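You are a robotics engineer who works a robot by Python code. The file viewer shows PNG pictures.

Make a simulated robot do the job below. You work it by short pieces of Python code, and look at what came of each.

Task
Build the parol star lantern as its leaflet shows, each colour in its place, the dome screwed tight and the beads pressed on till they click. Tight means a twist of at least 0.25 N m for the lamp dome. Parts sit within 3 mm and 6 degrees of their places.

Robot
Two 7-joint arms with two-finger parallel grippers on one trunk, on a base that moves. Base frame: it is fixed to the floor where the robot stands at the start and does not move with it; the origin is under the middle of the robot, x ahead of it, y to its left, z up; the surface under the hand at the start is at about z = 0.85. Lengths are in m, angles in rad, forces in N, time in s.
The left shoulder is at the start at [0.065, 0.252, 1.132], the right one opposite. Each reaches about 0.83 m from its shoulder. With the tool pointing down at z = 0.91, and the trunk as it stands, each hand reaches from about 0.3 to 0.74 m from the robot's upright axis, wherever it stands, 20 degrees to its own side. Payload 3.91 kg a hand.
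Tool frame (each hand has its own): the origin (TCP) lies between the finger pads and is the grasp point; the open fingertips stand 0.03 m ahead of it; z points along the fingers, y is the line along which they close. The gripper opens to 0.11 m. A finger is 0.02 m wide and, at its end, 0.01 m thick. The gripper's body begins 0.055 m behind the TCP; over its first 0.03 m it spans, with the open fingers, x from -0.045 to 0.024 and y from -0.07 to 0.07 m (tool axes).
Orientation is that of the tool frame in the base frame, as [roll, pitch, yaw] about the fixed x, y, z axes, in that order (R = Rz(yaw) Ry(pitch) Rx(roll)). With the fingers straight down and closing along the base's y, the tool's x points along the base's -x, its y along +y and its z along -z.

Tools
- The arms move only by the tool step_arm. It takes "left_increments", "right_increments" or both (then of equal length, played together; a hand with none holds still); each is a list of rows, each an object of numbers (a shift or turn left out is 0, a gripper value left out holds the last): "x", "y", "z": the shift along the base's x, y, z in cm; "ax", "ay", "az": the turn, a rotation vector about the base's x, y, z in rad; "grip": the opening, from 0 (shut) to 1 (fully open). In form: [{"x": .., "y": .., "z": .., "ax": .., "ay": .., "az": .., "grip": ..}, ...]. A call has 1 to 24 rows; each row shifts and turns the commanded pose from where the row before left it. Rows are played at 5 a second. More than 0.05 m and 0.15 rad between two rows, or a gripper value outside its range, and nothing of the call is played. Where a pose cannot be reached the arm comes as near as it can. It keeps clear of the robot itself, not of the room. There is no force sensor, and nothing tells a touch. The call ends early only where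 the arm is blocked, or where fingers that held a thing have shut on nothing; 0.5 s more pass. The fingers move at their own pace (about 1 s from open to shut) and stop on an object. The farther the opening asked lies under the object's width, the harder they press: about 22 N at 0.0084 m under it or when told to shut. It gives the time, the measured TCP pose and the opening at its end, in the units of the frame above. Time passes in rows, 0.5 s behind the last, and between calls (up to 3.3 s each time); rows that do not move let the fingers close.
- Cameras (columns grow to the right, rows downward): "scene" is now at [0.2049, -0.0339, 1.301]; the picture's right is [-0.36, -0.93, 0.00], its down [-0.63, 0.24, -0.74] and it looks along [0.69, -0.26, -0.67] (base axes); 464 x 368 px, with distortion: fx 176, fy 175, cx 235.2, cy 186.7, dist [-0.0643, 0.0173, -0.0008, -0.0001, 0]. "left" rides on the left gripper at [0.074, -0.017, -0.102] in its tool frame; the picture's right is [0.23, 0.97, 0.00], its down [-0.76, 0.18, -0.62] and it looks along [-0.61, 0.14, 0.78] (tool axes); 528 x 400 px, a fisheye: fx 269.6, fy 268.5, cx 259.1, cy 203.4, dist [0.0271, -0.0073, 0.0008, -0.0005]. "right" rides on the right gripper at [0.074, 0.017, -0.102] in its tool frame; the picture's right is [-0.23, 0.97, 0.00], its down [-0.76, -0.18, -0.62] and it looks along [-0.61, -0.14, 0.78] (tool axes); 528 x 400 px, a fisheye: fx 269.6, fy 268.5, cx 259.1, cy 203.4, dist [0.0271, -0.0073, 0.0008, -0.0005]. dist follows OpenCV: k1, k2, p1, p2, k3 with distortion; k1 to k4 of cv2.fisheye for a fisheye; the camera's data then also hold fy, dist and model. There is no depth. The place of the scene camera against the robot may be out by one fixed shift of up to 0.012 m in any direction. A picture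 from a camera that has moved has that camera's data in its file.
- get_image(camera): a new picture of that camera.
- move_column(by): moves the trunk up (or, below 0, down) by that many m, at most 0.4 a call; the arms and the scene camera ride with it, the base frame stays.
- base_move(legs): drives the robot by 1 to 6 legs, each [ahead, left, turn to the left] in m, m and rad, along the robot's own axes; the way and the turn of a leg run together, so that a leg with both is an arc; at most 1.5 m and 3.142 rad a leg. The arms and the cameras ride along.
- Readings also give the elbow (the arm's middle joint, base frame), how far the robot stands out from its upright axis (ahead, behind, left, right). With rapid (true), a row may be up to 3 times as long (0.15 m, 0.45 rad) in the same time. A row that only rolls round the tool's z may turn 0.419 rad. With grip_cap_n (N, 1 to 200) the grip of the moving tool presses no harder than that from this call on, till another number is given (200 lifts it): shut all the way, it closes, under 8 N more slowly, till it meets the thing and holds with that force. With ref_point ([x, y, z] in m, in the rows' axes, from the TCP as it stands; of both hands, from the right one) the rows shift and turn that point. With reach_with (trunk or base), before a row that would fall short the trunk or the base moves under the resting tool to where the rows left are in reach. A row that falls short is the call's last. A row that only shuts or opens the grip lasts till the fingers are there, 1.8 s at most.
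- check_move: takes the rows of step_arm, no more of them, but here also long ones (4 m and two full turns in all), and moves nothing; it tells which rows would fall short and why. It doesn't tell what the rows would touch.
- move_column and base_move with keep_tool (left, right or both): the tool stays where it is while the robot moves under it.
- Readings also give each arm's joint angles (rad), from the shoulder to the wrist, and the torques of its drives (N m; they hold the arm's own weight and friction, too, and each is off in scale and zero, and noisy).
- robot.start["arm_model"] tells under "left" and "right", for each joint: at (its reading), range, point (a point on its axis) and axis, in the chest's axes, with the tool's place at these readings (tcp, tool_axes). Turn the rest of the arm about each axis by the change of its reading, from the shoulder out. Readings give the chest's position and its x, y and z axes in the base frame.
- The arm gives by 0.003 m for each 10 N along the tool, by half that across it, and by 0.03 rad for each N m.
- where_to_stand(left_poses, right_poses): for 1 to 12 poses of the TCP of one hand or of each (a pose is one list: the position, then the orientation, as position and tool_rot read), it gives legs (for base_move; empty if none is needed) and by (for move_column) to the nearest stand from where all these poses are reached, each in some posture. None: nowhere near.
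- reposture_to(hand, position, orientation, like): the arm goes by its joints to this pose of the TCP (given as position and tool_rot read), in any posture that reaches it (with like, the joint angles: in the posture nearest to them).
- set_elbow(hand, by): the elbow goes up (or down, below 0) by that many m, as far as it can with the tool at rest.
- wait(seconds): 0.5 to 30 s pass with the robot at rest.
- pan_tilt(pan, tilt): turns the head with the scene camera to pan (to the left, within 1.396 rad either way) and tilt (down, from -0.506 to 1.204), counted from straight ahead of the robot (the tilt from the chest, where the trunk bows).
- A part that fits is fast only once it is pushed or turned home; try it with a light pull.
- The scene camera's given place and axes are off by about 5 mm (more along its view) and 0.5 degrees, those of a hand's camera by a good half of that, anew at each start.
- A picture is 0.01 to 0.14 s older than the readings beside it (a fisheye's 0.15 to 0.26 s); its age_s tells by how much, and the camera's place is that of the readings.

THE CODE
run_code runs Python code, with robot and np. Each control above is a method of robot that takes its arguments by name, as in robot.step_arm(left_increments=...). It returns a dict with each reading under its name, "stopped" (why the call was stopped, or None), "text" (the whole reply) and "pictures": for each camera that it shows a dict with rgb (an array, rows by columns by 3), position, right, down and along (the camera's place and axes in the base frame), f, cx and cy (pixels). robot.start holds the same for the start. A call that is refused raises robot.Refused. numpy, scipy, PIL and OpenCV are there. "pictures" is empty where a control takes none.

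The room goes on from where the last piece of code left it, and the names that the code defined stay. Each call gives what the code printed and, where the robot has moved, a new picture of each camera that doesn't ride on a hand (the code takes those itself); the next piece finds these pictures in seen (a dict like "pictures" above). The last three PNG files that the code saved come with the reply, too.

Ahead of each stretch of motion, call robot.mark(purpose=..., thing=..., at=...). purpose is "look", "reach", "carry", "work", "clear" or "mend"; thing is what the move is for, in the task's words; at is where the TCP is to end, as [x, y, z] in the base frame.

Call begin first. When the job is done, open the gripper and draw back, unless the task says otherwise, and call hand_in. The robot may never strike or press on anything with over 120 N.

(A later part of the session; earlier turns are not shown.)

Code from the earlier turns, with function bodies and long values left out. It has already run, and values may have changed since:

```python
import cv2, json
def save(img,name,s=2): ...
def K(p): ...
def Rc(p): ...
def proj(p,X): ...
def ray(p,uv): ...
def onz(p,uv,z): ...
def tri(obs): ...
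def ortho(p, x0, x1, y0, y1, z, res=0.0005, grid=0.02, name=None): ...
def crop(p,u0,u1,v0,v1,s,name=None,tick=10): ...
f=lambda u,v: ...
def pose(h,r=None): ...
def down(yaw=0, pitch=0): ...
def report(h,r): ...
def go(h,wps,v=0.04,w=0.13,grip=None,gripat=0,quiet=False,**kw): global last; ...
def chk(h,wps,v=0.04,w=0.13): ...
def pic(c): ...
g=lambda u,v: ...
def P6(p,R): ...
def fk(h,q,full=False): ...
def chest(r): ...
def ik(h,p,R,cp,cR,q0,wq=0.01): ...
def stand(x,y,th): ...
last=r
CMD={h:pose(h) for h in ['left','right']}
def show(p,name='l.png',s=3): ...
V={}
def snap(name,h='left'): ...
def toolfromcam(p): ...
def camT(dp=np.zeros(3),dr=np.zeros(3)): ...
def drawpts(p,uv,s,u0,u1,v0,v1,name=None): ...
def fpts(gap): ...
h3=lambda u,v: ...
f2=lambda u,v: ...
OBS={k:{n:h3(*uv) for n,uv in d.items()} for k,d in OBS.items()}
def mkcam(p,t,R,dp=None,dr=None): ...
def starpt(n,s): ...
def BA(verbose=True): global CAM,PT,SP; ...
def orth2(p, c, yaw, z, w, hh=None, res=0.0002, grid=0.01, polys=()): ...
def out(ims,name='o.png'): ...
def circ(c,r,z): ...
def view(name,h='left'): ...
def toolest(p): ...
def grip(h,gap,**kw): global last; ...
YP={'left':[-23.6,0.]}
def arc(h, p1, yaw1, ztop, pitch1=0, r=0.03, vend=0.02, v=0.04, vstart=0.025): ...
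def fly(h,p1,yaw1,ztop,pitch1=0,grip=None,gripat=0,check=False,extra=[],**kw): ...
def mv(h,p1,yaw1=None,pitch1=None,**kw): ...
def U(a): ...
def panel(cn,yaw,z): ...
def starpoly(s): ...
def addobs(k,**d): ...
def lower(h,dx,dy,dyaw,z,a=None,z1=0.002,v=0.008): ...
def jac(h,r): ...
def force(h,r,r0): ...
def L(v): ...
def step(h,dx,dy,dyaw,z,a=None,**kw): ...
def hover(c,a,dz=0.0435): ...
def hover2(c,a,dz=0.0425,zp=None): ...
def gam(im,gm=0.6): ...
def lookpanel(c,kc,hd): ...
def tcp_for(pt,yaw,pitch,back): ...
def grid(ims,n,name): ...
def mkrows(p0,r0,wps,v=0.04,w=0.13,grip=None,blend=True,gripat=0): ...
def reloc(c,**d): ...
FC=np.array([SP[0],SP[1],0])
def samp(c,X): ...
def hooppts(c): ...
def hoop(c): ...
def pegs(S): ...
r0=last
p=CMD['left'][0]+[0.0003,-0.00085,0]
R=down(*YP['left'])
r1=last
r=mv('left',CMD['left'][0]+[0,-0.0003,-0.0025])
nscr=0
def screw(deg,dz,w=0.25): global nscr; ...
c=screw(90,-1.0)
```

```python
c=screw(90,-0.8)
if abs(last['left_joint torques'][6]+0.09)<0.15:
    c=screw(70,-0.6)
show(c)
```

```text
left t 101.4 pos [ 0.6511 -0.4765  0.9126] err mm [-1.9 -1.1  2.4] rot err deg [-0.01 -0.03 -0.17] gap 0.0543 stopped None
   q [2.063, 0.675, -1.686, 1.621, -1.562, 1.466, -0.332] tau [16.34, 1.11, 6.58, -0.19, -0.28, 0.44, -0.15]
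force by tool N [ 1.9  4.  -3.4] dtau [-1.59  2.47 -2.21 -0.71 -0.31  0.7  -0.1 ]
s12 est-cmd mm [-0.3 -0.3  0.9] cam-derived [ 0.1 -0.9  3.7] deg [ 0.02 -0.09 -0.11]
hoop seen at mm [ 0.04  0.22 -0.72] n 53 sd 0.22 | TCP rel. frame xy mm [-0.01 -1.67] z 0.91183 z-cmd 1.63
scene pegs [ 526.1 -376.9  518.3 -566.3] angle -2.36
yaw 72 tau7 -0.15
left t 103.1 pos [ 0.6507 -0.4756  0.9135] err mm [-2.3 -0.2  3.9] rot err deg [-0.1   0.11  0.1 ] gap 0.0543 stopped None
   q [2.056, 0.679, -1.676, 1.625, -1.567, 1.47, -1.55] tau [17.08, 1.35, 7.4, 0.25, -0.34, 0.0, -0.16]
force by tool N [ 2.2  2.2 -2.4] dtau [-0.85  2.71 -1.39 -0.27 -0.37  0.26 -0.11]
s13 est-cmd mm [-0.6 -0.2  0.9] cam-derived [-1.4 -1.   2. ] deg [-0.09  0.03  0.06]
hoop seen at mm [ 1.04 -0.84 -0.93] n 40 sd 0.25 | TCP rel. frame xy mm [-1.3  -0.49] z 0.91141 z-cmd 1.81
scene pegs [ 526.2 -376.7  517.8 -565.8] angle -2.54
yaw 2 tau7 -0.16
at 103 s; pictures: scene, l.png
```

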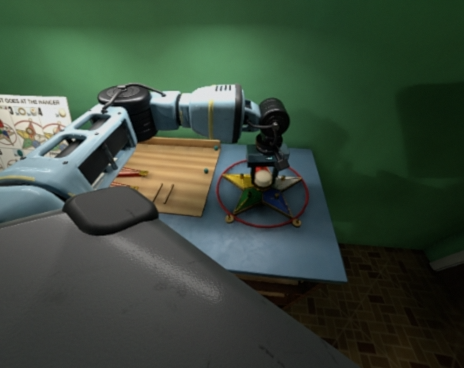

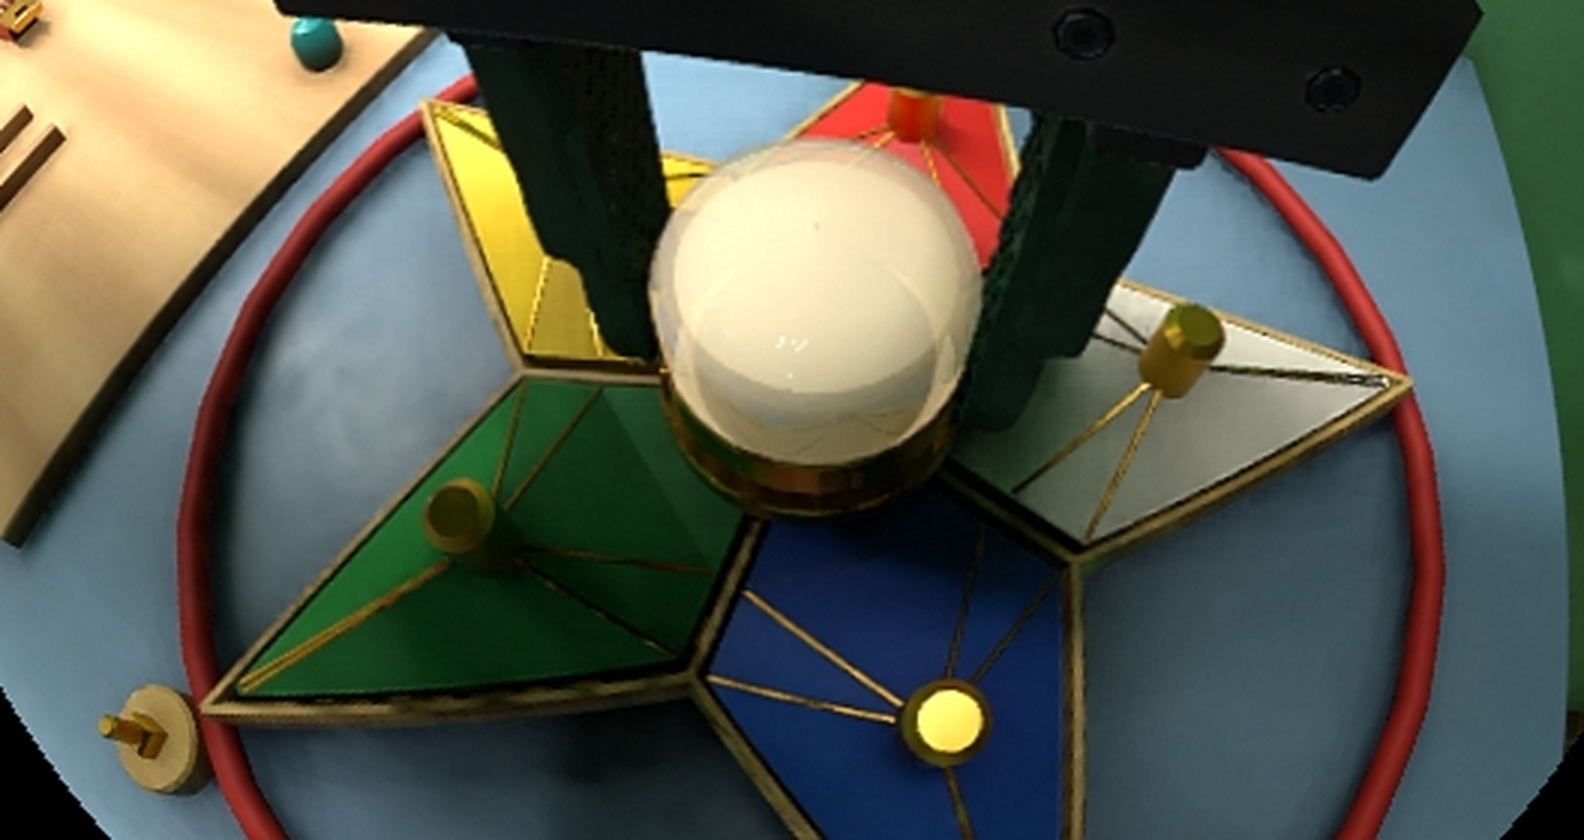

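```python
c=screw(70,-0.5); show(c); print(last['text'].split('\n')[13:15])
```

```text
left t 104.7 pos [ 0.651  -0.4738  0.9111] err mm [-2.   1.6  2. ] rot err deg [-0.09  0.06  0.13] gap 0.0543 stopped None
   q [2.047, 0.679, -1.667, 1.62, -1.571, 1.477, -2.775] tau [17.85, -0.94, 8.0, 0.08, -0.73, -0.8, -0.15]
force by tool N [ 3.6 -2.5 -3.1] dtau [-0.08  0.42 -0.79 -0.44 -0.76 -0.54 -0.1 ]
s14 est-cmd mm [-0.5  0.2  0.8] cam-derived [-1.2 -0.2  3.1] deg [-0.05  0.07  0.09]
hoop seen at mm [ 0.59 -2.2  -0.87] n 53 sd 0.25 | TCP rel. frame xy mm [-0.77  1.26] z 0.91073 z-cmd 1.63
scene pegs [ 526.5 -376.6  518.6 -566.1] angle -2.39
yaw -68 tau7 -0.15
["left joints allow a turn about the tool's z of: [0.175, -5.76]", 'trunk travel left (down, up): [-0.397, 0.117]']
at 105 s; pictures: scene, l.png
```

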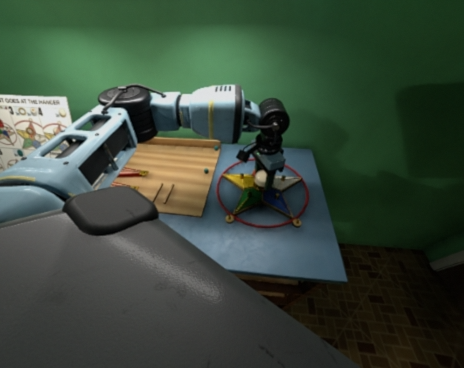

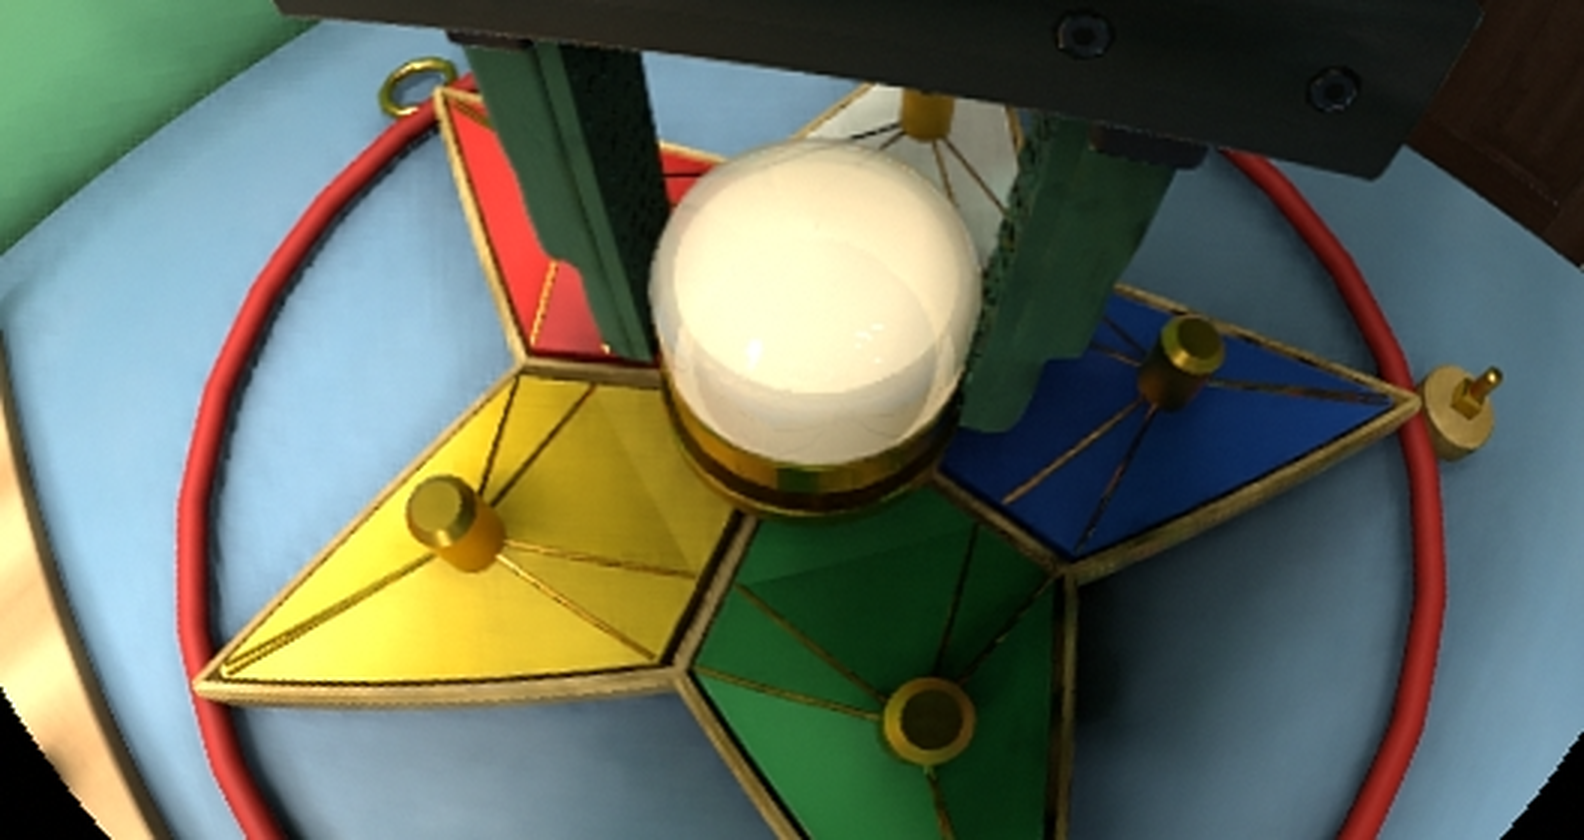

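```python
grip('left',0.066)
p=CMD['left'][0]+[-0.0001,-0.0001,0.0012]
r=go('left',[(CMD['left'][0]+(p-CMD['left'][0])*t,down(-68+310*t)) for t in (1/3,2/3,1)],w=0.38); YP['left'][0]=242
c=view('s_open'); hoop(c); r0=last
grip('left',0.03)
c=screw(70,-2.2); show(c)
```

```text
left t 105.3 pos [ 0.6523 -0.4759  0.9105] err mm [-0.7 -0.5  1.4] rot err deg [-0.09  0.06  0.13] gap 0.0664 stopped None
   q [2.046, 0.677, -1.669, 1.616, -1.573, 1.473, -2.777] tau [18.48, -0.58, 8.3, 1.06, 0.1, -0.27, -0.09]
left t 109.0 pos [ 0.6518 -0.4751  0.9107] err mm [-1.1  0.4  0.4] rot err deg [ 0.03 -0.18 -0.01] gap 0.0664 stopped None
   q [2.056, 0.677, -1.688, 1.623, -1.567, 1.461, 2.637] tau [18.15, -0.55, 8.75, 0.35, 0.06, -0.18, -0.14]
s_open est-cmd mm [-0.6 -0.1  0.3] cam-derived [-3.1 -1.   1.5] deg [ 0.02 -0.16 -0.02]
hoop seen at mm [-0.23 -1.66  0.66] n 53 sd 0.24 | TCP rel. frame xy mm [-0.2   0.32] z 0.90993 z-cmd -0.37
left t 109.5 pos [ 0.652  -0.4752  0.9107] err mm [-0.9  0.3  0.4] rot err deg [ 0.03 -0.18  0.11] gap 0.0543 stopped None
   q [2.056, 0.677, -1.688, 1.621, -1.567, 1.461, 2.639] tau [18.29, -0.21, 8.25, 0.87, 0.1, -0.2, -0.11]
left t 111.2 pos [ 0.6509 -0.4755  0.9104] err mm [-2.  -0.   2.3] rot err deg [-0.03  0.   -0.31] gap 0.0538 stopped None
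   q [2.051, 0.677, -1.682, 1.618, -1.569, 1.463, 1.407] tau [16.87, 0.03, 7.61, 1.0, 0.04, -0.25, -0.15]
force by tool N [-0.2  0.  -3. ] dtau [-1.28  0.58 -1.14  0.65 -0.02 -0.07 -0.01]
s15 est-cmd mm [-0.4  0.1  0.9] cam-derived [-0.4  0.5  3.5] deg [-0.05  0.02 -0.28]
hoop seen at mm [-0.71 -1.24 -0.8 ] n 41 sd 0.24 | TCP rel. frame xy mm [0.56 0.07] z 0.90977 z-cmd 1.67
scene pegs [ 526.3 -376.7  518.  -566.1] angle -2.51
yaw 172 tau7 -0.15
at 111 s; pictures: scene, l.png
```

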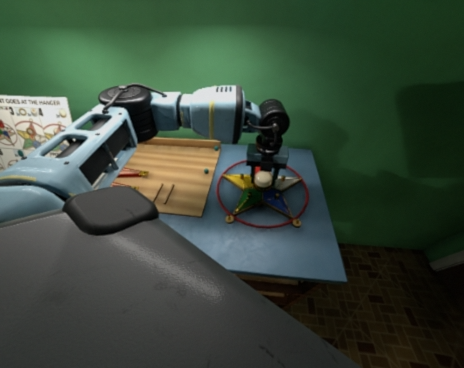

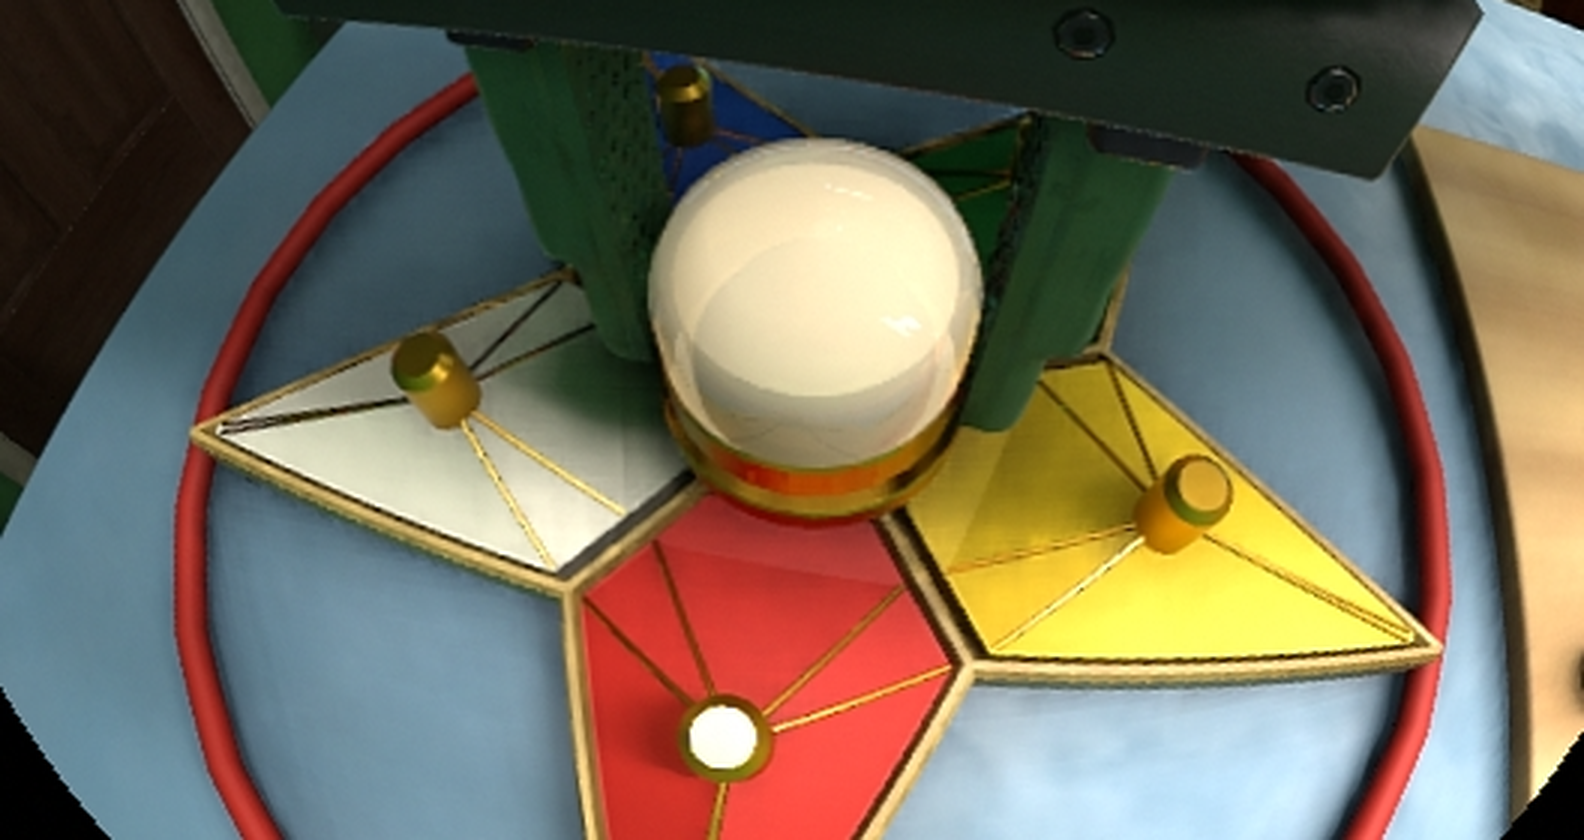

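```python
def pegs(S):
    o=[]
    for n in ('pegL','pegR'):
        g_=np.arange(-.04,.0401,.001); X=np.array([PT[n]+[x,y,0] for x in g_ for y in g_]); rr=np.linalg.norm(X[:,:2]-FC[:2],axis=1); X=X[(rr>0.153)&(rr<0.185)]
        col,_=samp(S,X); w=np.clip((np.minimum(col[:,0],col[:,1]*1.2)-col[:,2])/col.sum(1)-0.06,0,None); o.append((X*w[:,None]).sum(0)/w.sum())
    o=np.array(o); dd=o[0]-o[1]; an=np.degrees(np.arctan2(dd[1],dd[0]))-90; print('scene pegs',np.round(o[:,:2].ravel()*1000,1),'angle',round(an,2)); return an
an0=pegs(pic('scene'))
for i in range(9):
    c=screw(20,-0.2)
    an=pegs(pic('scene'))
    if last['left_joint torques'][6]<-0.26 or not abs(an-an0)<0.6: break
show(c)
```

```text
scene pegs [ 526.6 -377.1  518.3 -566.2] angle -2.51
left t 112.2 pos [ 0.6509 -0.4755  0.9102] err mm [-2.  -0.   2.3] rot err deg [-0.05  0.09 -0.13] gap 0.0538 stopped None
   q [2.044, 0.677, -1.672, 1.618, -1.574, 1.468, 1.059] tau [17.14, -0.39, 7.43, 0.86, 0.19, 0.0, -0.12]
force by tool N [-0.9  1.1 -2.3] dtau [-1.01  0.16 -1.32  0.51  0.13  0.18  0.02]
s16 est-cmd mm [-0.4 -0.1  0.9] cam-derived [-1.  -0.4  3.6] deg [-0.07  0.08 -0.11]
hoop seen at mm [-1.02 -1.14 -0.74] n 46 sd 0.2 | TCP rel. frame xy mm [ 0.77 -0.17] z 0.90952 z-cmd 1.62
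scene pegs [ 526.6 -377.   518.4 -566.1] angle -2.49
yaw 152 tau7 -0.12
scene pegs [ 526.5 -377.1  518.3 -566. ] angle -2.5
left t 113.2 pos [ 0.6509 -0.4756  0.9101] err mm [-2.  -0.1  2.4] rot err deg [-0.07 -0.01 -0.24] gap 0.0538 stopped None
   q [2.054, 0.675, -1.688, 1.616, -1.566, 1.459, 0.709] tau [17.17, 0.62, 7.54, 0.63, -0.38, -0.28, -0.12]
force by tool N [ 1.7 -0.1 -3.2] dtau [-0.98  1.17 -1.21  0.28 -0.44 -0.1   0.02]
s17 est-cmd mm [-0.4  0.   0.8] cam-derived [-0.8  0.3  3.1] deg [-0.05  0.04 -0.19]
hoop seen at mm [-0.67 -0.82 -0.79] n 58 sd 0.23 | TCP rel. frame xy mm [ 0.46 -0.39] z 0.90931 z-cmd 1.61
scene pegs [ 526.6 -377.2  518.6 -566.2] angle -2.42
yaw 132 tau7 -0.12
scene pegs [ 526.6 -377.2  518.5 -566.2] angle -2.44
left t 114.3 pos [ 0.6508 -0.4756  0.9099] err mm [-2.1 -0.1  2.4] rot err deg [-0.    0.16 -0.07] gap 0.0538 stopped None
   q [2.047, 0.675, -1.679, 1.618, -1.571, 1.466, 0.363] tau [17.46, 0.49, 7.48, 1.1, -0.12, -0.18, -0.09]
force by tool N [ 0.4  0.5 -2.4] dtau [-0.69  1.04 -1.27  0.75 -0.18  0.    0.05]
s18 est-cmd mm [-0.5 -0.1  0.8] cam-derived [-1.5 -0.7  2.8] deg [-0.05  0.12 -0.09]
hoop seen at mm [-1.01 -0.85 -0.83] n 61 sd 0.22 | TCP rel. frame xy mm [ 0.66 -0.52] z 0.90911 z-cmd 1.61
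scene pegs [ 526.6 -377.3  518.3 -566. ] angle -2.5
yaw 112 tau7 -0.09
scene pegs [ 526.7 -377.2  518.4 -566.2] angle -2.51
left t 115.4 pos [ 0.6512 -0.4752  0.909 ] err mm [-1.7  0.3  1.7] rot err deg [-0.    0.03 -0.01] gap 0.0538 stopped None
   q [2.04, 0.675, -1.669, 1.616, -1.576, 1.471, 0.014] tau [16.19, -0.56, 7.0, 0.37, 0.13, -0.1, -0.1]
force by tool N [-0.3  0.4 -4.3] dtau [-1.96 -0.01 -1.75  0.02  0.07  0.08  0.04]
s19 est-cmd mm [-0.4  0.2  0.7] cam-derived [-1.3  0.7  2.9] deg [-0.01  0.05 -0.04]
hoop seen at mm [-0.48 -0.32 -0.92] n 59 sd 0.24 | TCP rel. frame xy mm [ 0.23 -0.78] z 0.90891 z-cmd 1.61
scene pegs [ 526.6 -376.9  518.3 -565.8] angle -2.51
yaw 92 tau7 -0.1
scene pegs [ 526.6 -376.7  518.3 -565.9] angle -2.52
left t 116.5 pos [ 0.6512 -0.4752  0.9089] err mm [-1.7  0.3  1.8] rot err deg [ 0.1   0.12 -0.17] gap 0.0538 stopped None
   q [2.054, 0.675, -1.688, 1.616, -1.566, 1.461, -0.337] tau [15.77, -0.16, 7.14, 0.94, -0.09, -0.15, -0.14]
force by tool N [ 0.1  0.3 -4.8] dtau [-2.38  0.39 -1.61  0.59 -0.15  0.03  0.  ]
s20 est-cmd mm [-0.4 -0.   0.8] cam-derived [-0.7 -0.3  3.2] deg [ 0.05  0.07 -0.15]
hoop seen at mm [-0.27 -0.38 -0.92] n 52 sd 0.23 | TCP rel. frame xy mm [ 0.11 -0.87] z 0.90877 z-cmd 1.67
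scene pegs [ 526.5 -377.3  518.4 -566.1] angle -2.45
yaw 72 tau7 -0.14
scene pegs [ 526.5 -377.2  518.4 -566.2] angle -2.43
left t 117.5 pos [ 0.6511 -0.4752  0.9087] err mm [-1.8  0.3  1.8] rot err deg [ 0.06  0.07 -0.23] gap 0.0538 stopped None
   q [2.047, 0.675, -1.677, 1.614, -1.571, 1.466, -0.688] tau [16.26, 0.49, 7.28, 0.26, -0.5, -0.3, -0.16]
force by tool N [ 2.4 -0.4 -4.8] dtau [-1.89  1.04 -1.47 -0.09 -0.56 -0.12 -0.02]
s21 est-cmd mm [-0.4  0.   0.7] cam-derived [-1.1 -0.1  3.1] deg [ 0.06  0.06 -0.21]
hoop seen at mm [-0.2  -0.56 -0.93] n 51 sd 0.22 | TCP rel. frame xy mm [-0.04 -0.65] z 0.90856 z-cmd 1.66
scene pegs [ 526.5 -377.3  518.3 -566.1] angle -2.49
yaw 52 tau7 -0.16
scene pegs [ 526.5 -377.3  518.4 -566.1] angle -2.47
left t 118.5 pos [ 0.6511 -0.4751  0.9085] err mm [-1.8  0.4  1.8] rot err deg [-0.    0.07  0.  ] gap 0.0538 stopped None
   q [2.04, 0.675, -1.669, 1.616, -1.576, 1.471, -1.031] tau [16.58, 0.57, 7.24, 0.39, -0.36, -0.37, -0.17]
force by tool N [ 1.9 -0.5 -4.5] dtau [-1.57  1.12 -1.51  0.04 -0.42 -0.19 -0.03]
s22 est-cmd mm [-0.4  0.1  0.9] cam-derived [-0.9  0.5  4. ] deg [0.01 0.06 0.02]
hoop seen at mm [-0.03 -0.77 -0.85] n 46 sd 0.24 | TCP rel. frame xy mm [-0.17 -0.35] z 0.90842 z-cmd 1.72
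scene pegs [ 526.5 -377.2  518.3 -566.1] angle -2.48
yaw 32 tau7 -0.17
scene pegs [ 526.5 -377.2  518.4 -566.1] angle -2.46
left t 119.5 pos [ 0.6518 -0.4757  0.909 ] err mm [-1.1 -0.2  2.5] rot err deg [ 0.13  0.09 -0.34] gap 0.0538 stopped None
   q [2.053, 0.674, -1.686, 1.616, -1.567, 1.463, -1.386] tau [16.49, 0.63, 7.03, 0.31, -0.44, -0.23, -0.14]
force by tool N [ 2.2  0.1 -4.7] dtau [-1.66  1.18 -1.72 -0.04 -0.5  -0.05  0.  ]
s23 est-cmd mm [-0.3  0.   0.9] cam-derived [-0.6  0.3  3.5] deg [ 0.11  0.01 -0.3 ]
hoop seen at mm [ 0.47 -0.69 -0.85] n 41 sd 0.23 | TCP rel. frame xy mm [-0.52 -0.55] z 0.90826 z-cmd 1.76
scene pegs [ 526.6 -377.3  518.5 -566.4] angle -2.45
yaw 12 tau7 -0.14
scene pegs [ 526.6 -377.1  518.5 -566.2] angle -2.45
left t 120.6 pos [ 0.6518 -0.4757  0.9088] err mm [-1.1 -0.2  2.5] rot err deg [ 0.09 -0.01 -0.23] gap 0.0538 stopped None
   q [2.046, 0.675, -1.677, 1.618, -1.573, 1.468, -1.733] tau [17.38, 0.87, 7.82, 0.03, -0.4, -0.22, -0.19]
force by tool N [ 2.3  0.2 -2.6] dtau [-0.77  1.42 -0.93 -0.32 -0.46 -0.04 -0.05]
s24 est-cmd mm [-0.3 -0.1  0.8] cam-derived [-0.9 -0.2  2.9] deg [ 0.06 -0.07 -0.21]
hoop seen at mm [ 0.95 -1.26 -1.11] n 41 sd 0.24 | TCP rel. frame xy mm [-1.05 -0.05] z 0.90822 z-cmd 1.92
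scene pegs [ 526.5 -377.3  518.3 -565.7] angle -2.5
yaw -8 tau7 -0.19
scene pegs [ 526.5 -377.2  518.2 -565.7] angle -2.5
at 121 s; pictures: scene, l.png
```

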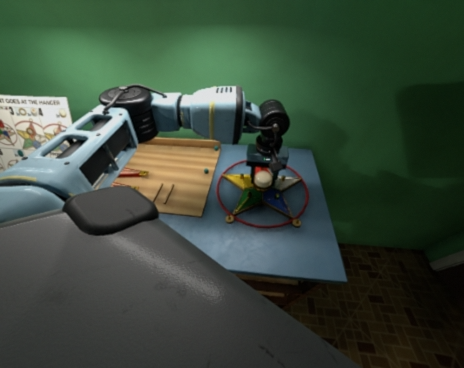

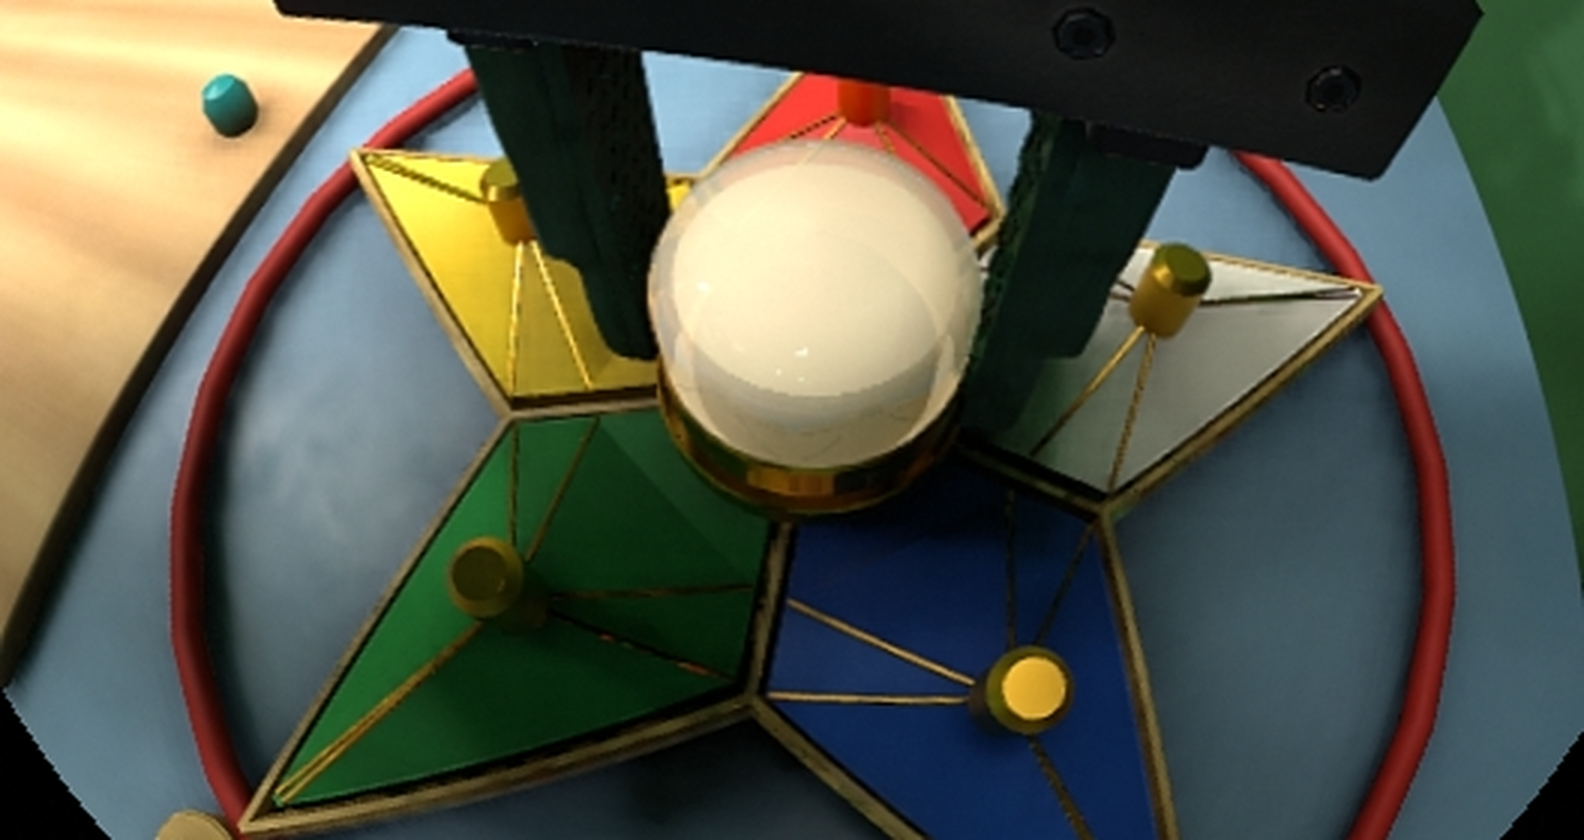

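```python
for i in range(3):
    c=screw(20,-0.2)
    an=pegs(pic('scene'))
    if last['left_joint torques'][6]<-0.26 or not abs(an-an0)<0.6: break
show(c)
```

```text
left t 121.6 pos [ 0.6518 -0.4756  0.9086] err mm [-1.1 -0.1  2.5] rot err deg [ 0.16 -0.02 -0.22] gap 0.0538 stopped None
   q [2.04, 0.677, -1.669, 1.618, -1.578, 1.471, -2.08] tau [16.02, 1.1, 6.53, 0.22, -0.33, 0.15, -0.17]
force by tool N [ 1.7  2.  -4.9] dtau [-2.13  1.65 -2.22 -0.13 -0.39  0.33 -0.03]
s25 est-cmd mm [-0.2 -0.2  0.9] cam-derived [-0.3 -1.2  3.7] deg [ 0.08 -0.03 -0.16]
hoop seen at mm [ 0.68 -1.56 -1.06] n 51 sd 0.23 | TCP rel. frame xy mm [-0.7   0.12] z 0.90809 z-cmd 1.99
scene pegs [ 526.5 -377.3  518.2 -566. ] angle -2.53
yaw -28 tau7 -0.17
scene pegs [ 526.5 -377.2  518.3 -566.2] angle -2.48
left t 122.5 pos [ 0.6519 -0.4755  0.9085] err mm [-1.  -0.   2.6] rot err deg [ 0.02 -0.11 -0.11] gap 0.0538 stopped None
   q [2.051, 0.675, -1.684, 1.618, -1.571, 1.463, -2.428] tau [16.33, 0.23, 6.94, 1.2, -0.01, -0.11, -0.18]
force by tool N [-0.2  0.8 -4.1] dtau [-1.82  0.78 -1.81  0.85 -0.07  0.07 -0.04]
s26 est-cmd mm [-0.2  0.   0.9] cam-derived [-0.4  0.2  3.4] deg [ 0.04 -0.09 -0.04]
hoop seen at mm [ 0.68 -1.6  -1.05] n 53 sd 0.26 | TCP rel. frame xy mm [-0.68  0.38] z 0.90786 z-cmd 1.96
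scene pegs [ 526.4 -377.3  518.7 -566.3] angle -2.35
yaw -48 tau7 -0.18
scene pegs [ 526.5 -377.2  518.7 -566.3] angle -2.36
left t 123.6 pos [ 0.6513 -0.4745  0.9075] err mm [-1.6  1.   1.8] rot err deg [ 0.11 -0.12 -0.16] gap 0.0538 stopped None
   q [2.046, 0.675, -1.676, 1.62, -1.576, 1.468, -2.777] tau [15.87, -0.2, 6.9, 1.11, 0.03, -0.23, -0.17]
force by tool N [-0.3  0.  -5. ] dtau [-2.28  0.35 -1.85  0.76 -0.03 -0.05 -0.03]
s27 est-cmd mm [-0.4 -0.   0.7] cam-derived [-0.8 -1.1  2.9] deg [ 0.   -0.09 -0.11]
hoop seen at mm [ 0.15 -1.65 -1.34] n 45 sd 0.22 | TCP rel. frame xy mm [-0.31  0.38] z 0.90774 z-cmd 2.04
scene pegs [ 526.7 -377.1  518.6 -566.2] angle -2.46
yaw -68 tau7 -0.17
scene pegs [ 526.7 -377.1  518.5 -566. ] angle -2.5
at 124 s; pictures: scene, l.png
```

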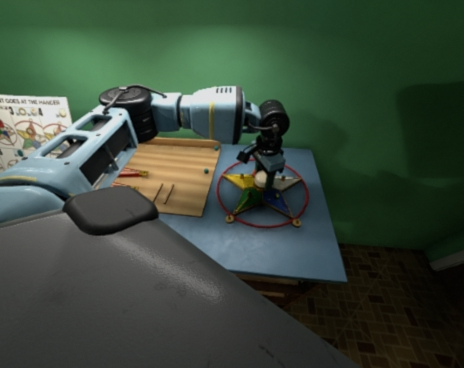

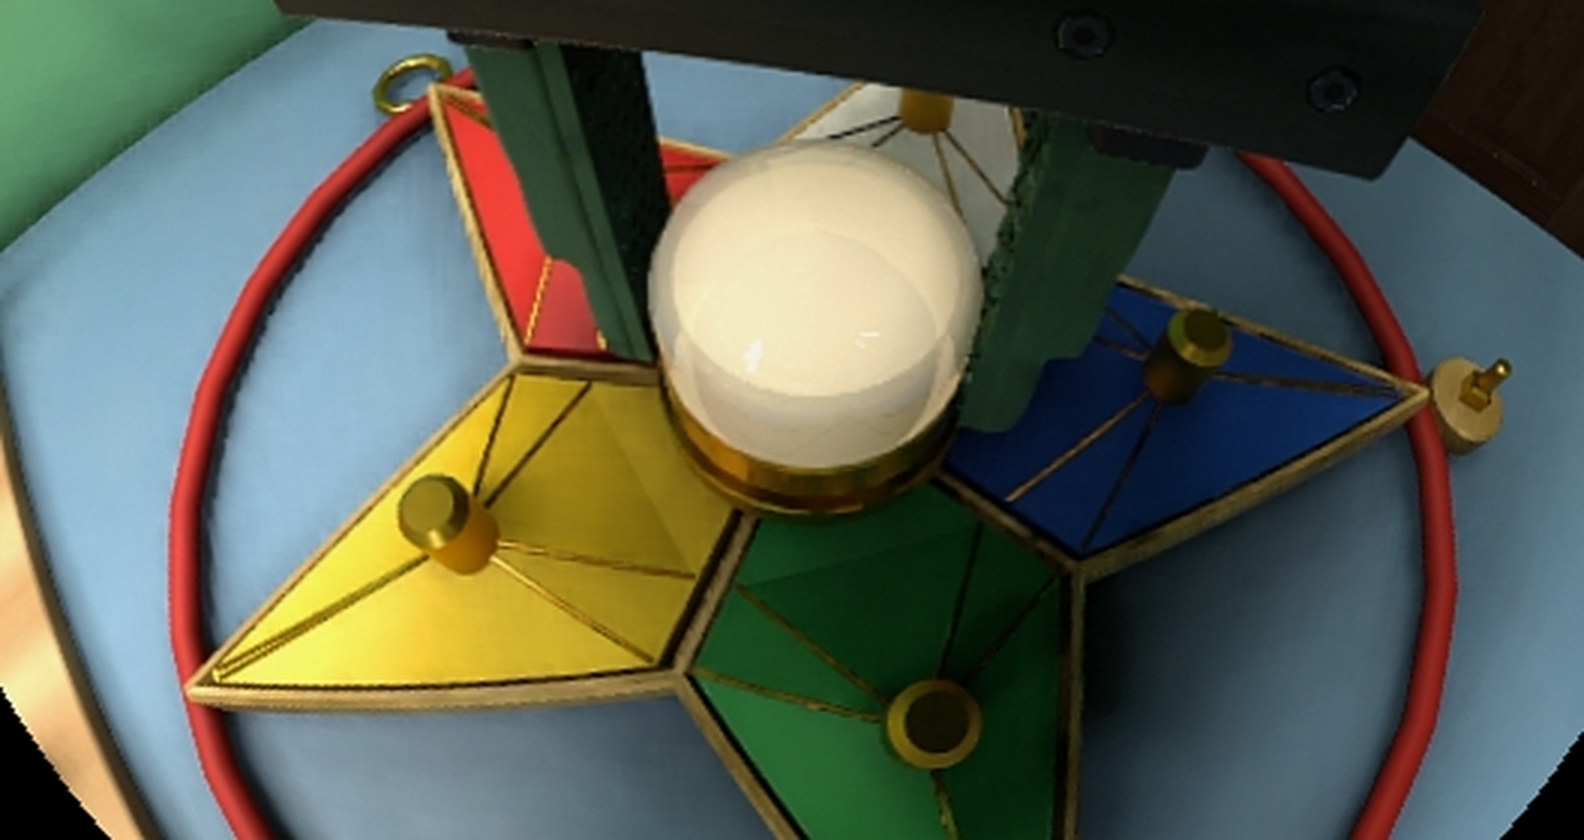

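```python
grip('left',0.066)
p=CMD['left'][0]+[-0.0001,-0.0001,0.0018]
r=go('left',[(CMD['left'][0]+(p-CMD['left'][0])*t,down(-68+243*t)) for t in (1/3,2/3,1)],w=0.38); YP['left'][0]=175
c=view('s_open2'); hoop(c); r0=last
grip('left',0.03)
def screw(deg,dz,w=0.25):
    global nscr; nscr+=1
    r=mv('left',CMD['left'][0]+[0,0,dz/1000],YP['left'][0]-deg,w=w); force('left',r,r0)
    c=view('s%d'%(nscr+10)); hoop(c); an=pegs(pic('scene')); print('yaw',YP['left'][0],'tau7',r['left_joint torques'][6]); return c,an
for dg,dz in [(35,-2.8),(25,-0.25),(25,-0.25),(15,-0.15),(15,-0.15),(15,-0.15),(15,-0.15)]:
    c,an=screw(dg,dz)
    if last['left_joint torques'][6]<-0.26 or not abs(an-an0)<0.6: break
show(c)
```

```text
left t 124.2 pos [ 0.6518 -0.4739  0.907 ] err mm [-1.1  1.6  1.3] rot err deg [ 0.03 -0.08 -0.16] gap 0.0661 stopped None
   q [2.044, 0.677, -1.677, 1.621, -1.578, 1.464, -2.777] tau [18.85, -0.12, 8.46, 1.25, 0.05, -0.17, -0.04]
left t 127.3 pos [ 0.6517 -0.4756  0.9077] err mm [-1.1 -0.   0.2] rot err deg [-0.04 -0.05 -0.04] gap 0.0661 stopped None
   q [2.056, 0.677, -1.688, 1.618, -1.566, 1.461, 1.463] tau [18.15, -0.15, 8.67, 0.85, -0.03, -0.17, -0.07]
s_open2 est-cmd mm [-0.1  0.1  0.2] cam-derived [0.3 1.  1.4] deg [ 0.02  0.02 -0.01]
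hoop seen at mm [-0.77 -1.75  0.31] n 36 sd 0.2 | TCP rel. frame xy mm [0.76 0.55] z 0.90743 z-cmd -0.07
left t 127.8 pos [ 0.6517 -0.4758  0.9078] err mm [-1.1 -0.2  0.3] rot err deg [-0.04 -0.05  0.07] gap 0.0537 stopped None
   q [2.056, 0.675, -1.688, 1.618, -1.566, 1.461, 1.464] tau [18.58, -0.38, 8.03, 0.97, 0.02, -0.19, -0.13]
left t 129.1 pos [ 0.6516 -0.476   0.9075] err mm [-1.2 -0.4  2.8] rot err deg [ 0.06  0.1  -0.11] gap 0.0537 stopped None
   q [2.056, 0.674, -1.693, 1.614, -1.566, 1.457, 0.85] tau [16.45, 0.0, 7.36, 0.97, 0.04, -0.27, -0.19]
force by tool N [-0.1 -0.3 -3.8] dtau [-1.7   0.15 -1.31  0.12  0.07 -0.1  -0.12]
s28 est-cmd mm [-0.2 -0.1  1.1] cam-derived [-0.5 -0.   4.3] deg [ 0.08  0.07 -0.13]
hoop seen at mm [-1.02 -0.98 -1.22] n 53 sd 0.23 | TCP rel. frame xy mm [ 0.87 -0.43] z 0.90699 z-cmd 2.29
scene pegs [ 526.6 -377.   518.4 -566. ] angle -2.48
yaw 140 tau7 -0.19
left t 130.2 pos [ 0.6514 -0.4761  0.9073] err mm [-1.4 -0.5  2.8] rot err deg [ 0.17  0.04 -0.26] gap 0.0537 stopped None
   q [2.047, 0.675, -1.681, 1.616, -1.573, 1.464, 0.412] tau [15.39, 0.01, 6.3, 1.1, -0.01, 0.03, -0.15]
force by tool N [-0.4  1.  -5.8] dtau [-2.76  0.16 -2.37  0.25  0.02  0.2  -0.08]
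s29 est-cmd mm [-0.3 -0.1  0.9] cam-derived [-0.8 -0.3  3.4] deg [ 0.14  0.04 -0.23]
hoop seen at mm [-0.99 -0.56 -1.36] n 61 sd 0.24 | TCP rel. frame xy mm [ 0.76 -0.92] z 0.90675 z-cmd 2.3
scene pegs [ 526.5 -377.   518.3 -565.9] angle -2.51
yaw 115 tau7 -0.15
left t 131.3 pos [ 0.6523 -0.4763  0.9079] err mm [-0.5 -0.7  3.7] rot err deg [-0.   -0.03 -0.13] gap 0.0537 stopped None
   q [2.054, 0.674, -1.695, 1.616, -1.567, 1.456, -0.023] tau [15.7, 0.51, 6.53, 0.03, -0.24, -0.11, -0.19]
force by tool N [ 1.6  0.4 -5.8] dtau [-2.45  0.66 -2.14 -0.82 -0.21  0.06 -0.12]
s30 est-cmd mm [-0.1 -0.1  1.1] cam-derived [-0.4 -0.   3.3] deg [ 0.08 -0.01 -0.13]
hoop seen at mm [-0.51 -0.4  -1.26] n 58 sd 0.25 | TCP rel. frame xy mm [ 0.47 -1.06] z 0.90652 z-cmd 2.32
scene pegs [ 526.5 -377.   518.3 -566. ] angle -2.5
yaw 90 tau7 -0.19
left t 132.1 pos [ 0.6521 -0.4763  0.9078] err mm [-0.7 -0.7  3.7] rot err deg [ 0.06 -0.23  0.26] gap 0.0537 stopped None
   q [2.051, 0.675, -1.688, 1.618, -1.573, 1.459, -0.274] tau [15.29, 0.14, 6.51, 1.42, 0.16, -0.04, -0.44]
force by tool N [-1.1  0.9 -5.5] dtau [-2.86  0.29 -2.16  0.57  0.19  0.13 -0.37]
s31 est-cmd mm [-0.2 -0.1  1.2] cam-derived [-0.4 -0.2  4.3] deg [ 0.04 -0.12  0.22]
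hoop seen at mm [-0.11 -0.3  -1.14] n 51 sd 0.23 | TCP rel. frame xy mm [ 0.04 -1.19] z 0.9064 z-cmd 2.35
scene pegs [ 526.6 -377.   518.4 -566.1] angle -2.49
yaw 75 tau7 -0.44
at 132 s; pictures: scene, l.png
```

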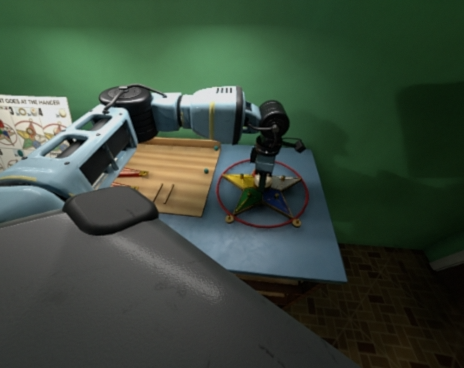

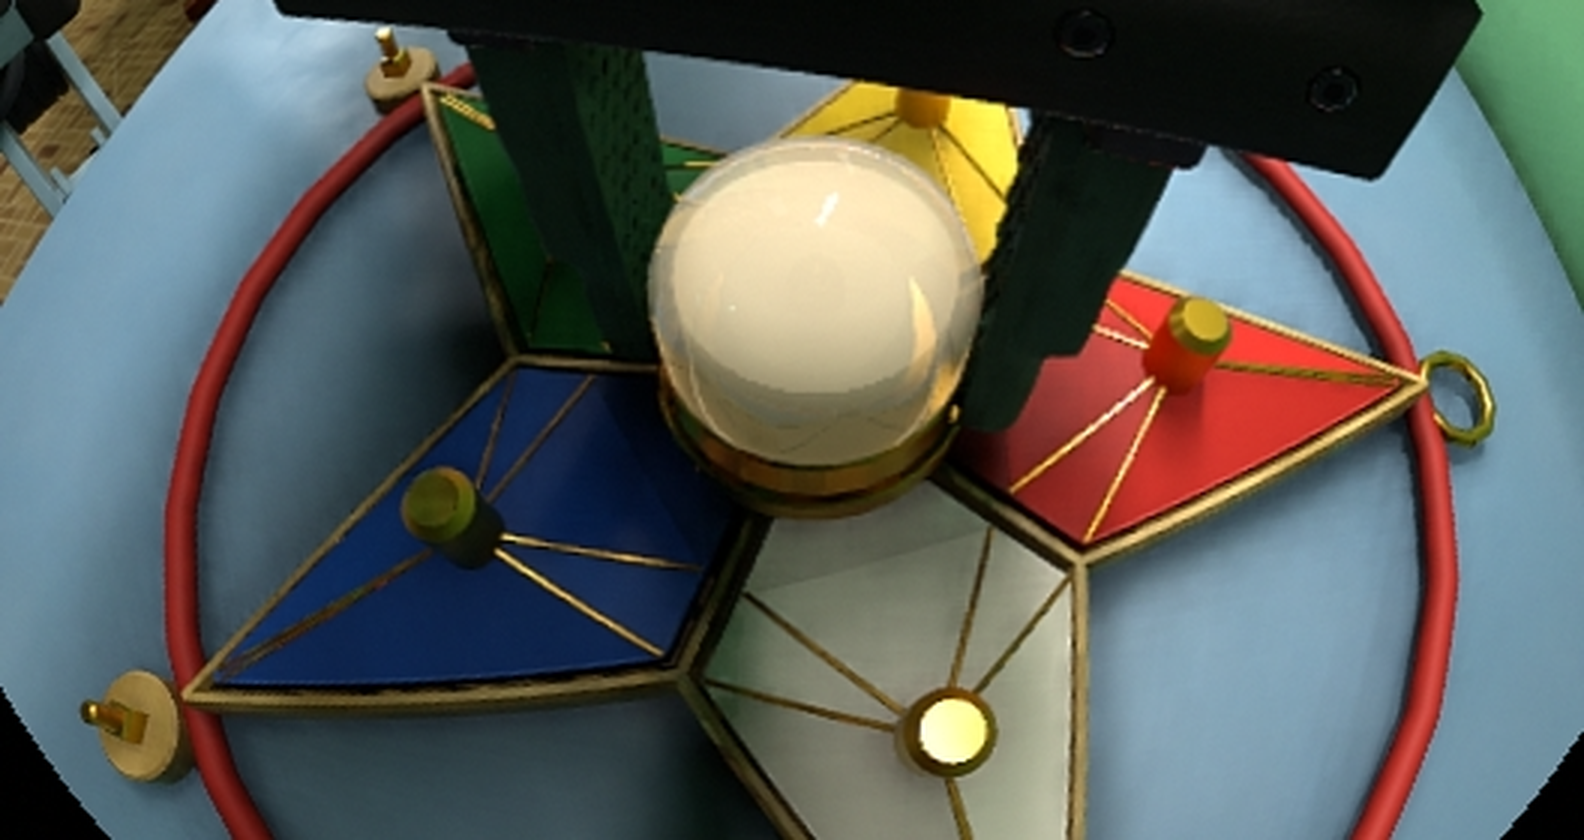

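```python
c,an=screw(4,-0.6)
```

```text
left t 132.9 pos [ 0.6521 -0.4762  0.9078] err mm [-0.7 -0.6  4.3] rot err deg [-0.1  -0.12  0.65] gap 0.0537 stopped None
   q [2.049, 0.675, -1.684, 1.62, -1.574, 1.457, -0.337] tau [15.39, -1.3, 6.87, 0.74, -0.13, -0.43, -0.62]
force by tool N [ 0.3 -1.7 -6.4] dtau [-2.76 -1.15 -1.8  -0.11 -0.1  -0.26 -0.55]
s32 est-cmd mm [-0.2 -0.   1.4] cam-derived [-0.4  0.6  5.2] deg [-0.08 -0.08  0.55]
hoop seen at mm [-0.21 -0.43 -1.47] n 51 sd 0.21 | TCP rel. frame xy mm [ 0.15 -0.92] z 0.90636 z-cmd 2.91
scene pegs [ 526.7 -377.   518.4 -565.9] angle -2.5
yaw 71 tau7 -0.62
at 133 s; pictures: scene
```

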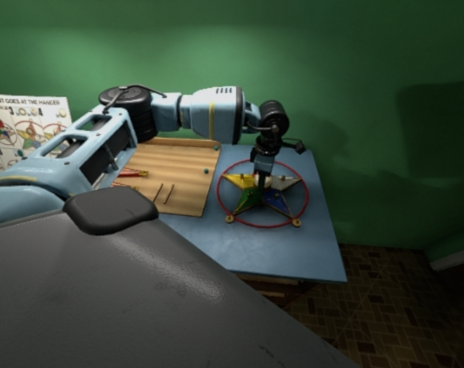

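```python
addobs('d0',t1=(1139,671),t2=(1336,447),bead1=(123,322),hang=(173,37))
BA(False); FC=np.array([SP[0],SP[1],0]); FA=np.degrees(SP[3]); print(PT['t1'],PT['t2'],PT['pegL'],PT['pegR'],PT['bead1'],PT['bead2'])
out([orth2(CAM[k],PT[n]+U(86)*0.045,86,0.874,0.035,0.075) for k,n in [('k0','t2'),('g0','t2'),('g0','t1'),('w0','t1')]])
grid([gam(orth2(CAM[k],PT[n],FA+180,0.859,0.025,res=0.000125,grid=0.005),0.7) for k,n in [('f0','pegL'),('g1','pegL'),('d2','pegL'),('w2','pegL'),('s13','pegL'),('b2','pegR'),('s27','pegR'),('s32','pegR')]]+[orth2(CAM[k],PT[n],86,0.874,0.025,res=0.000125,grid=0.005) for k,n in [('k0','t2'),('d0','t1'),('y0','t1'),('b0','t1')]],4,'a.png')
```

```text
rms 0.9556871901769073 dp [-0.      0.0016  0.0021] [0.0003 0.0002 0.0005] dr [-0.0034 -0.0047  0.001 ] [0.0007 0.0013 0.001 ] fing [ 0.001  -0.0002 -0.0006] 
star [ 0.6527 -0.4742  0.8632 -0.0737  0.1448  0.0622] [0.0003 0.0003 0.0006 0.0012 0.0003 0.0001]
[ 0.7089 -0.0645  0.8744] [ 0.6347 -0.0562  0.8747] [ 0.5281 -0.3682  0.8594] [ 0.513  -0.5608  0.8585] [ 0.8579 -0.307   0.8673] [ 0.7228 -0.2818  0.8664]
Traceback (most recent call last):
  File "code58", line 5, in <module>
    grid([gam(orth2(CAM[k],PT[n],FA+180,0.859,0.025,res=0.000125,grid=0.005),0.7) for k,n in [('f0','pegL'),('g1','pegL'),('d2','pegL'),('w2','pegL'),('s13','pegL'),('b2','pegR'),('s27','pegR'),('s32','pegR')]]+[orth2(CAM[k],PT[n],86,0.874,0.025,res=0.000125,grid=0.005) for k,n in [('k0','t2'),('d0','t1'),('y0','t1'),('b0','t1')]],4,'a.png')
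                    ~~~^^^
KeyError: 'd2'
at 133 s; pictures: o.png
```

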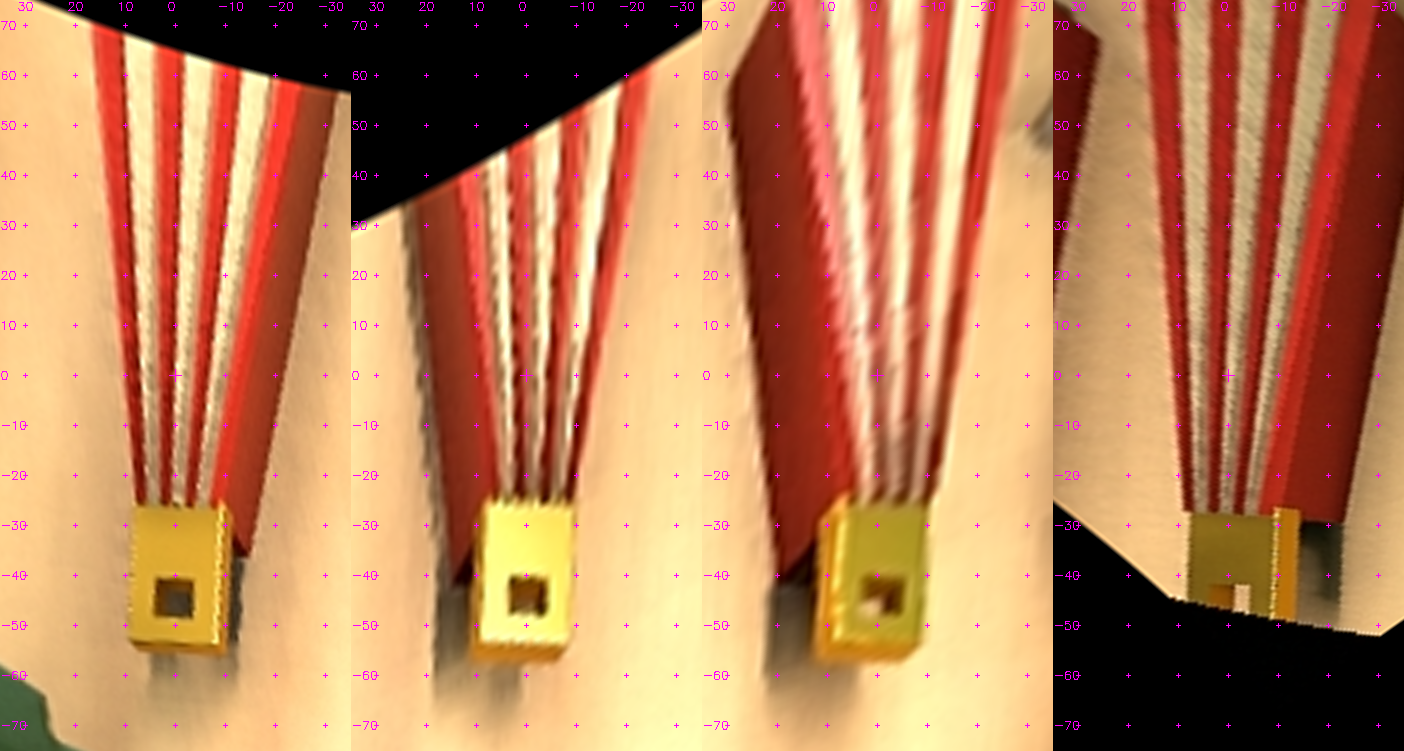

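```python
def cam(k):
    if k in OBS: return CAM[k]
    t,R=toolest(V[k]); return mkcam(V[k],t,R)
def camh(k):
    c=cam(k); x=hoop(c); return mkcam(V[k],c['T']-x,c['R'])
grid([gam(orth2(camh(k),PT[n],FA+180,0.859,0.025,res=0.000125,grid=0.005),0.7) for k,n in [('f0','pegL'),('y2','pegL'),('d2','pegL'),('w2','pegL'),('s13','pegL'),('b2','pegR'),('s27','pegR'),('s32','pegR')]]+[orth2(cam(k),PT[n],84,0.8745,0.025,res=0.000125,grid=0.005) for k,n in [('k0','t2'),('d0','t1'),('y0','t1'),('b0','t1')]],4,'a.png')
def zoom(p,u,v,w=25,s=12):
    u,v=np.round(h3(u,v)).astype(int); im=np.pad(p['rgb'],((w,w),(w,w),(0,0)))[v:v+2*w,u:u+2*w][::-1,::-1]; return cv2.resize(im,None,fx=s,fy=s,interpolation=cv2.INTER_CUBIC)
out([gam(zoom(V[k],u,v,22),.75) for k,u,v in [('w2',1453,345),('g1',1455,548),('s27',1470,400)]])
```

```text
hoop seen at mm [0.39 0.17 0.74] n 112 sd 0.25 | TCP rel. frame xy mm [-56.88  64.07] z 1.03108 z-cmd 1.08
hoop seen at mm [-0.1   0.83 -0.46] n 68 sd 0.25 | TCP rel. frame xy mm [26.21 63.59] z 0.92278 z-cmd 1.78
hoop seen at mm [-0.03 -0.83  0.58] n 61 sd 0.24 | TCP rel. frame xy mm [-0.5   0.97] z 0.92131 z-cmd -0.19
hoop seen at mm [ 0.07  0.11 -0.13] n 46 sd 0.34 | TCP rel. frame xy mm [ 24.29 -67.82] z 0.92164 z-cmd 0.58
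hoop seen at mm [ 1.02 -0.82 -0.92] n 40 sd 0.25 | TCP rel. frame xy mm [-1.26 -0.5 ] z 0.9114 z-cmd 1.8
hoop seen at mm [-0.01 -0.19  0.3 ] n 52 sd 0.26 | TCP rel. frame xy mm [-61.74 -37.45] z 0.92129 z-cmd -0.21
hoop seen at mm [ 0.17 -1.59 -1.33] n 45 sd 0.22 | TCP rel. frame xy mm [-0.33  0.33] z 0.90773 z-cmd 2.03
hoop seen at mm [-0.27 -0.5  -1.46] n 51 sd 0.22 | TCP rel. frame xy mm [ 0.22 -0.84] z 0.90635 z-cmd 2.9
at 133 s; pictures: a.png, o.png
```

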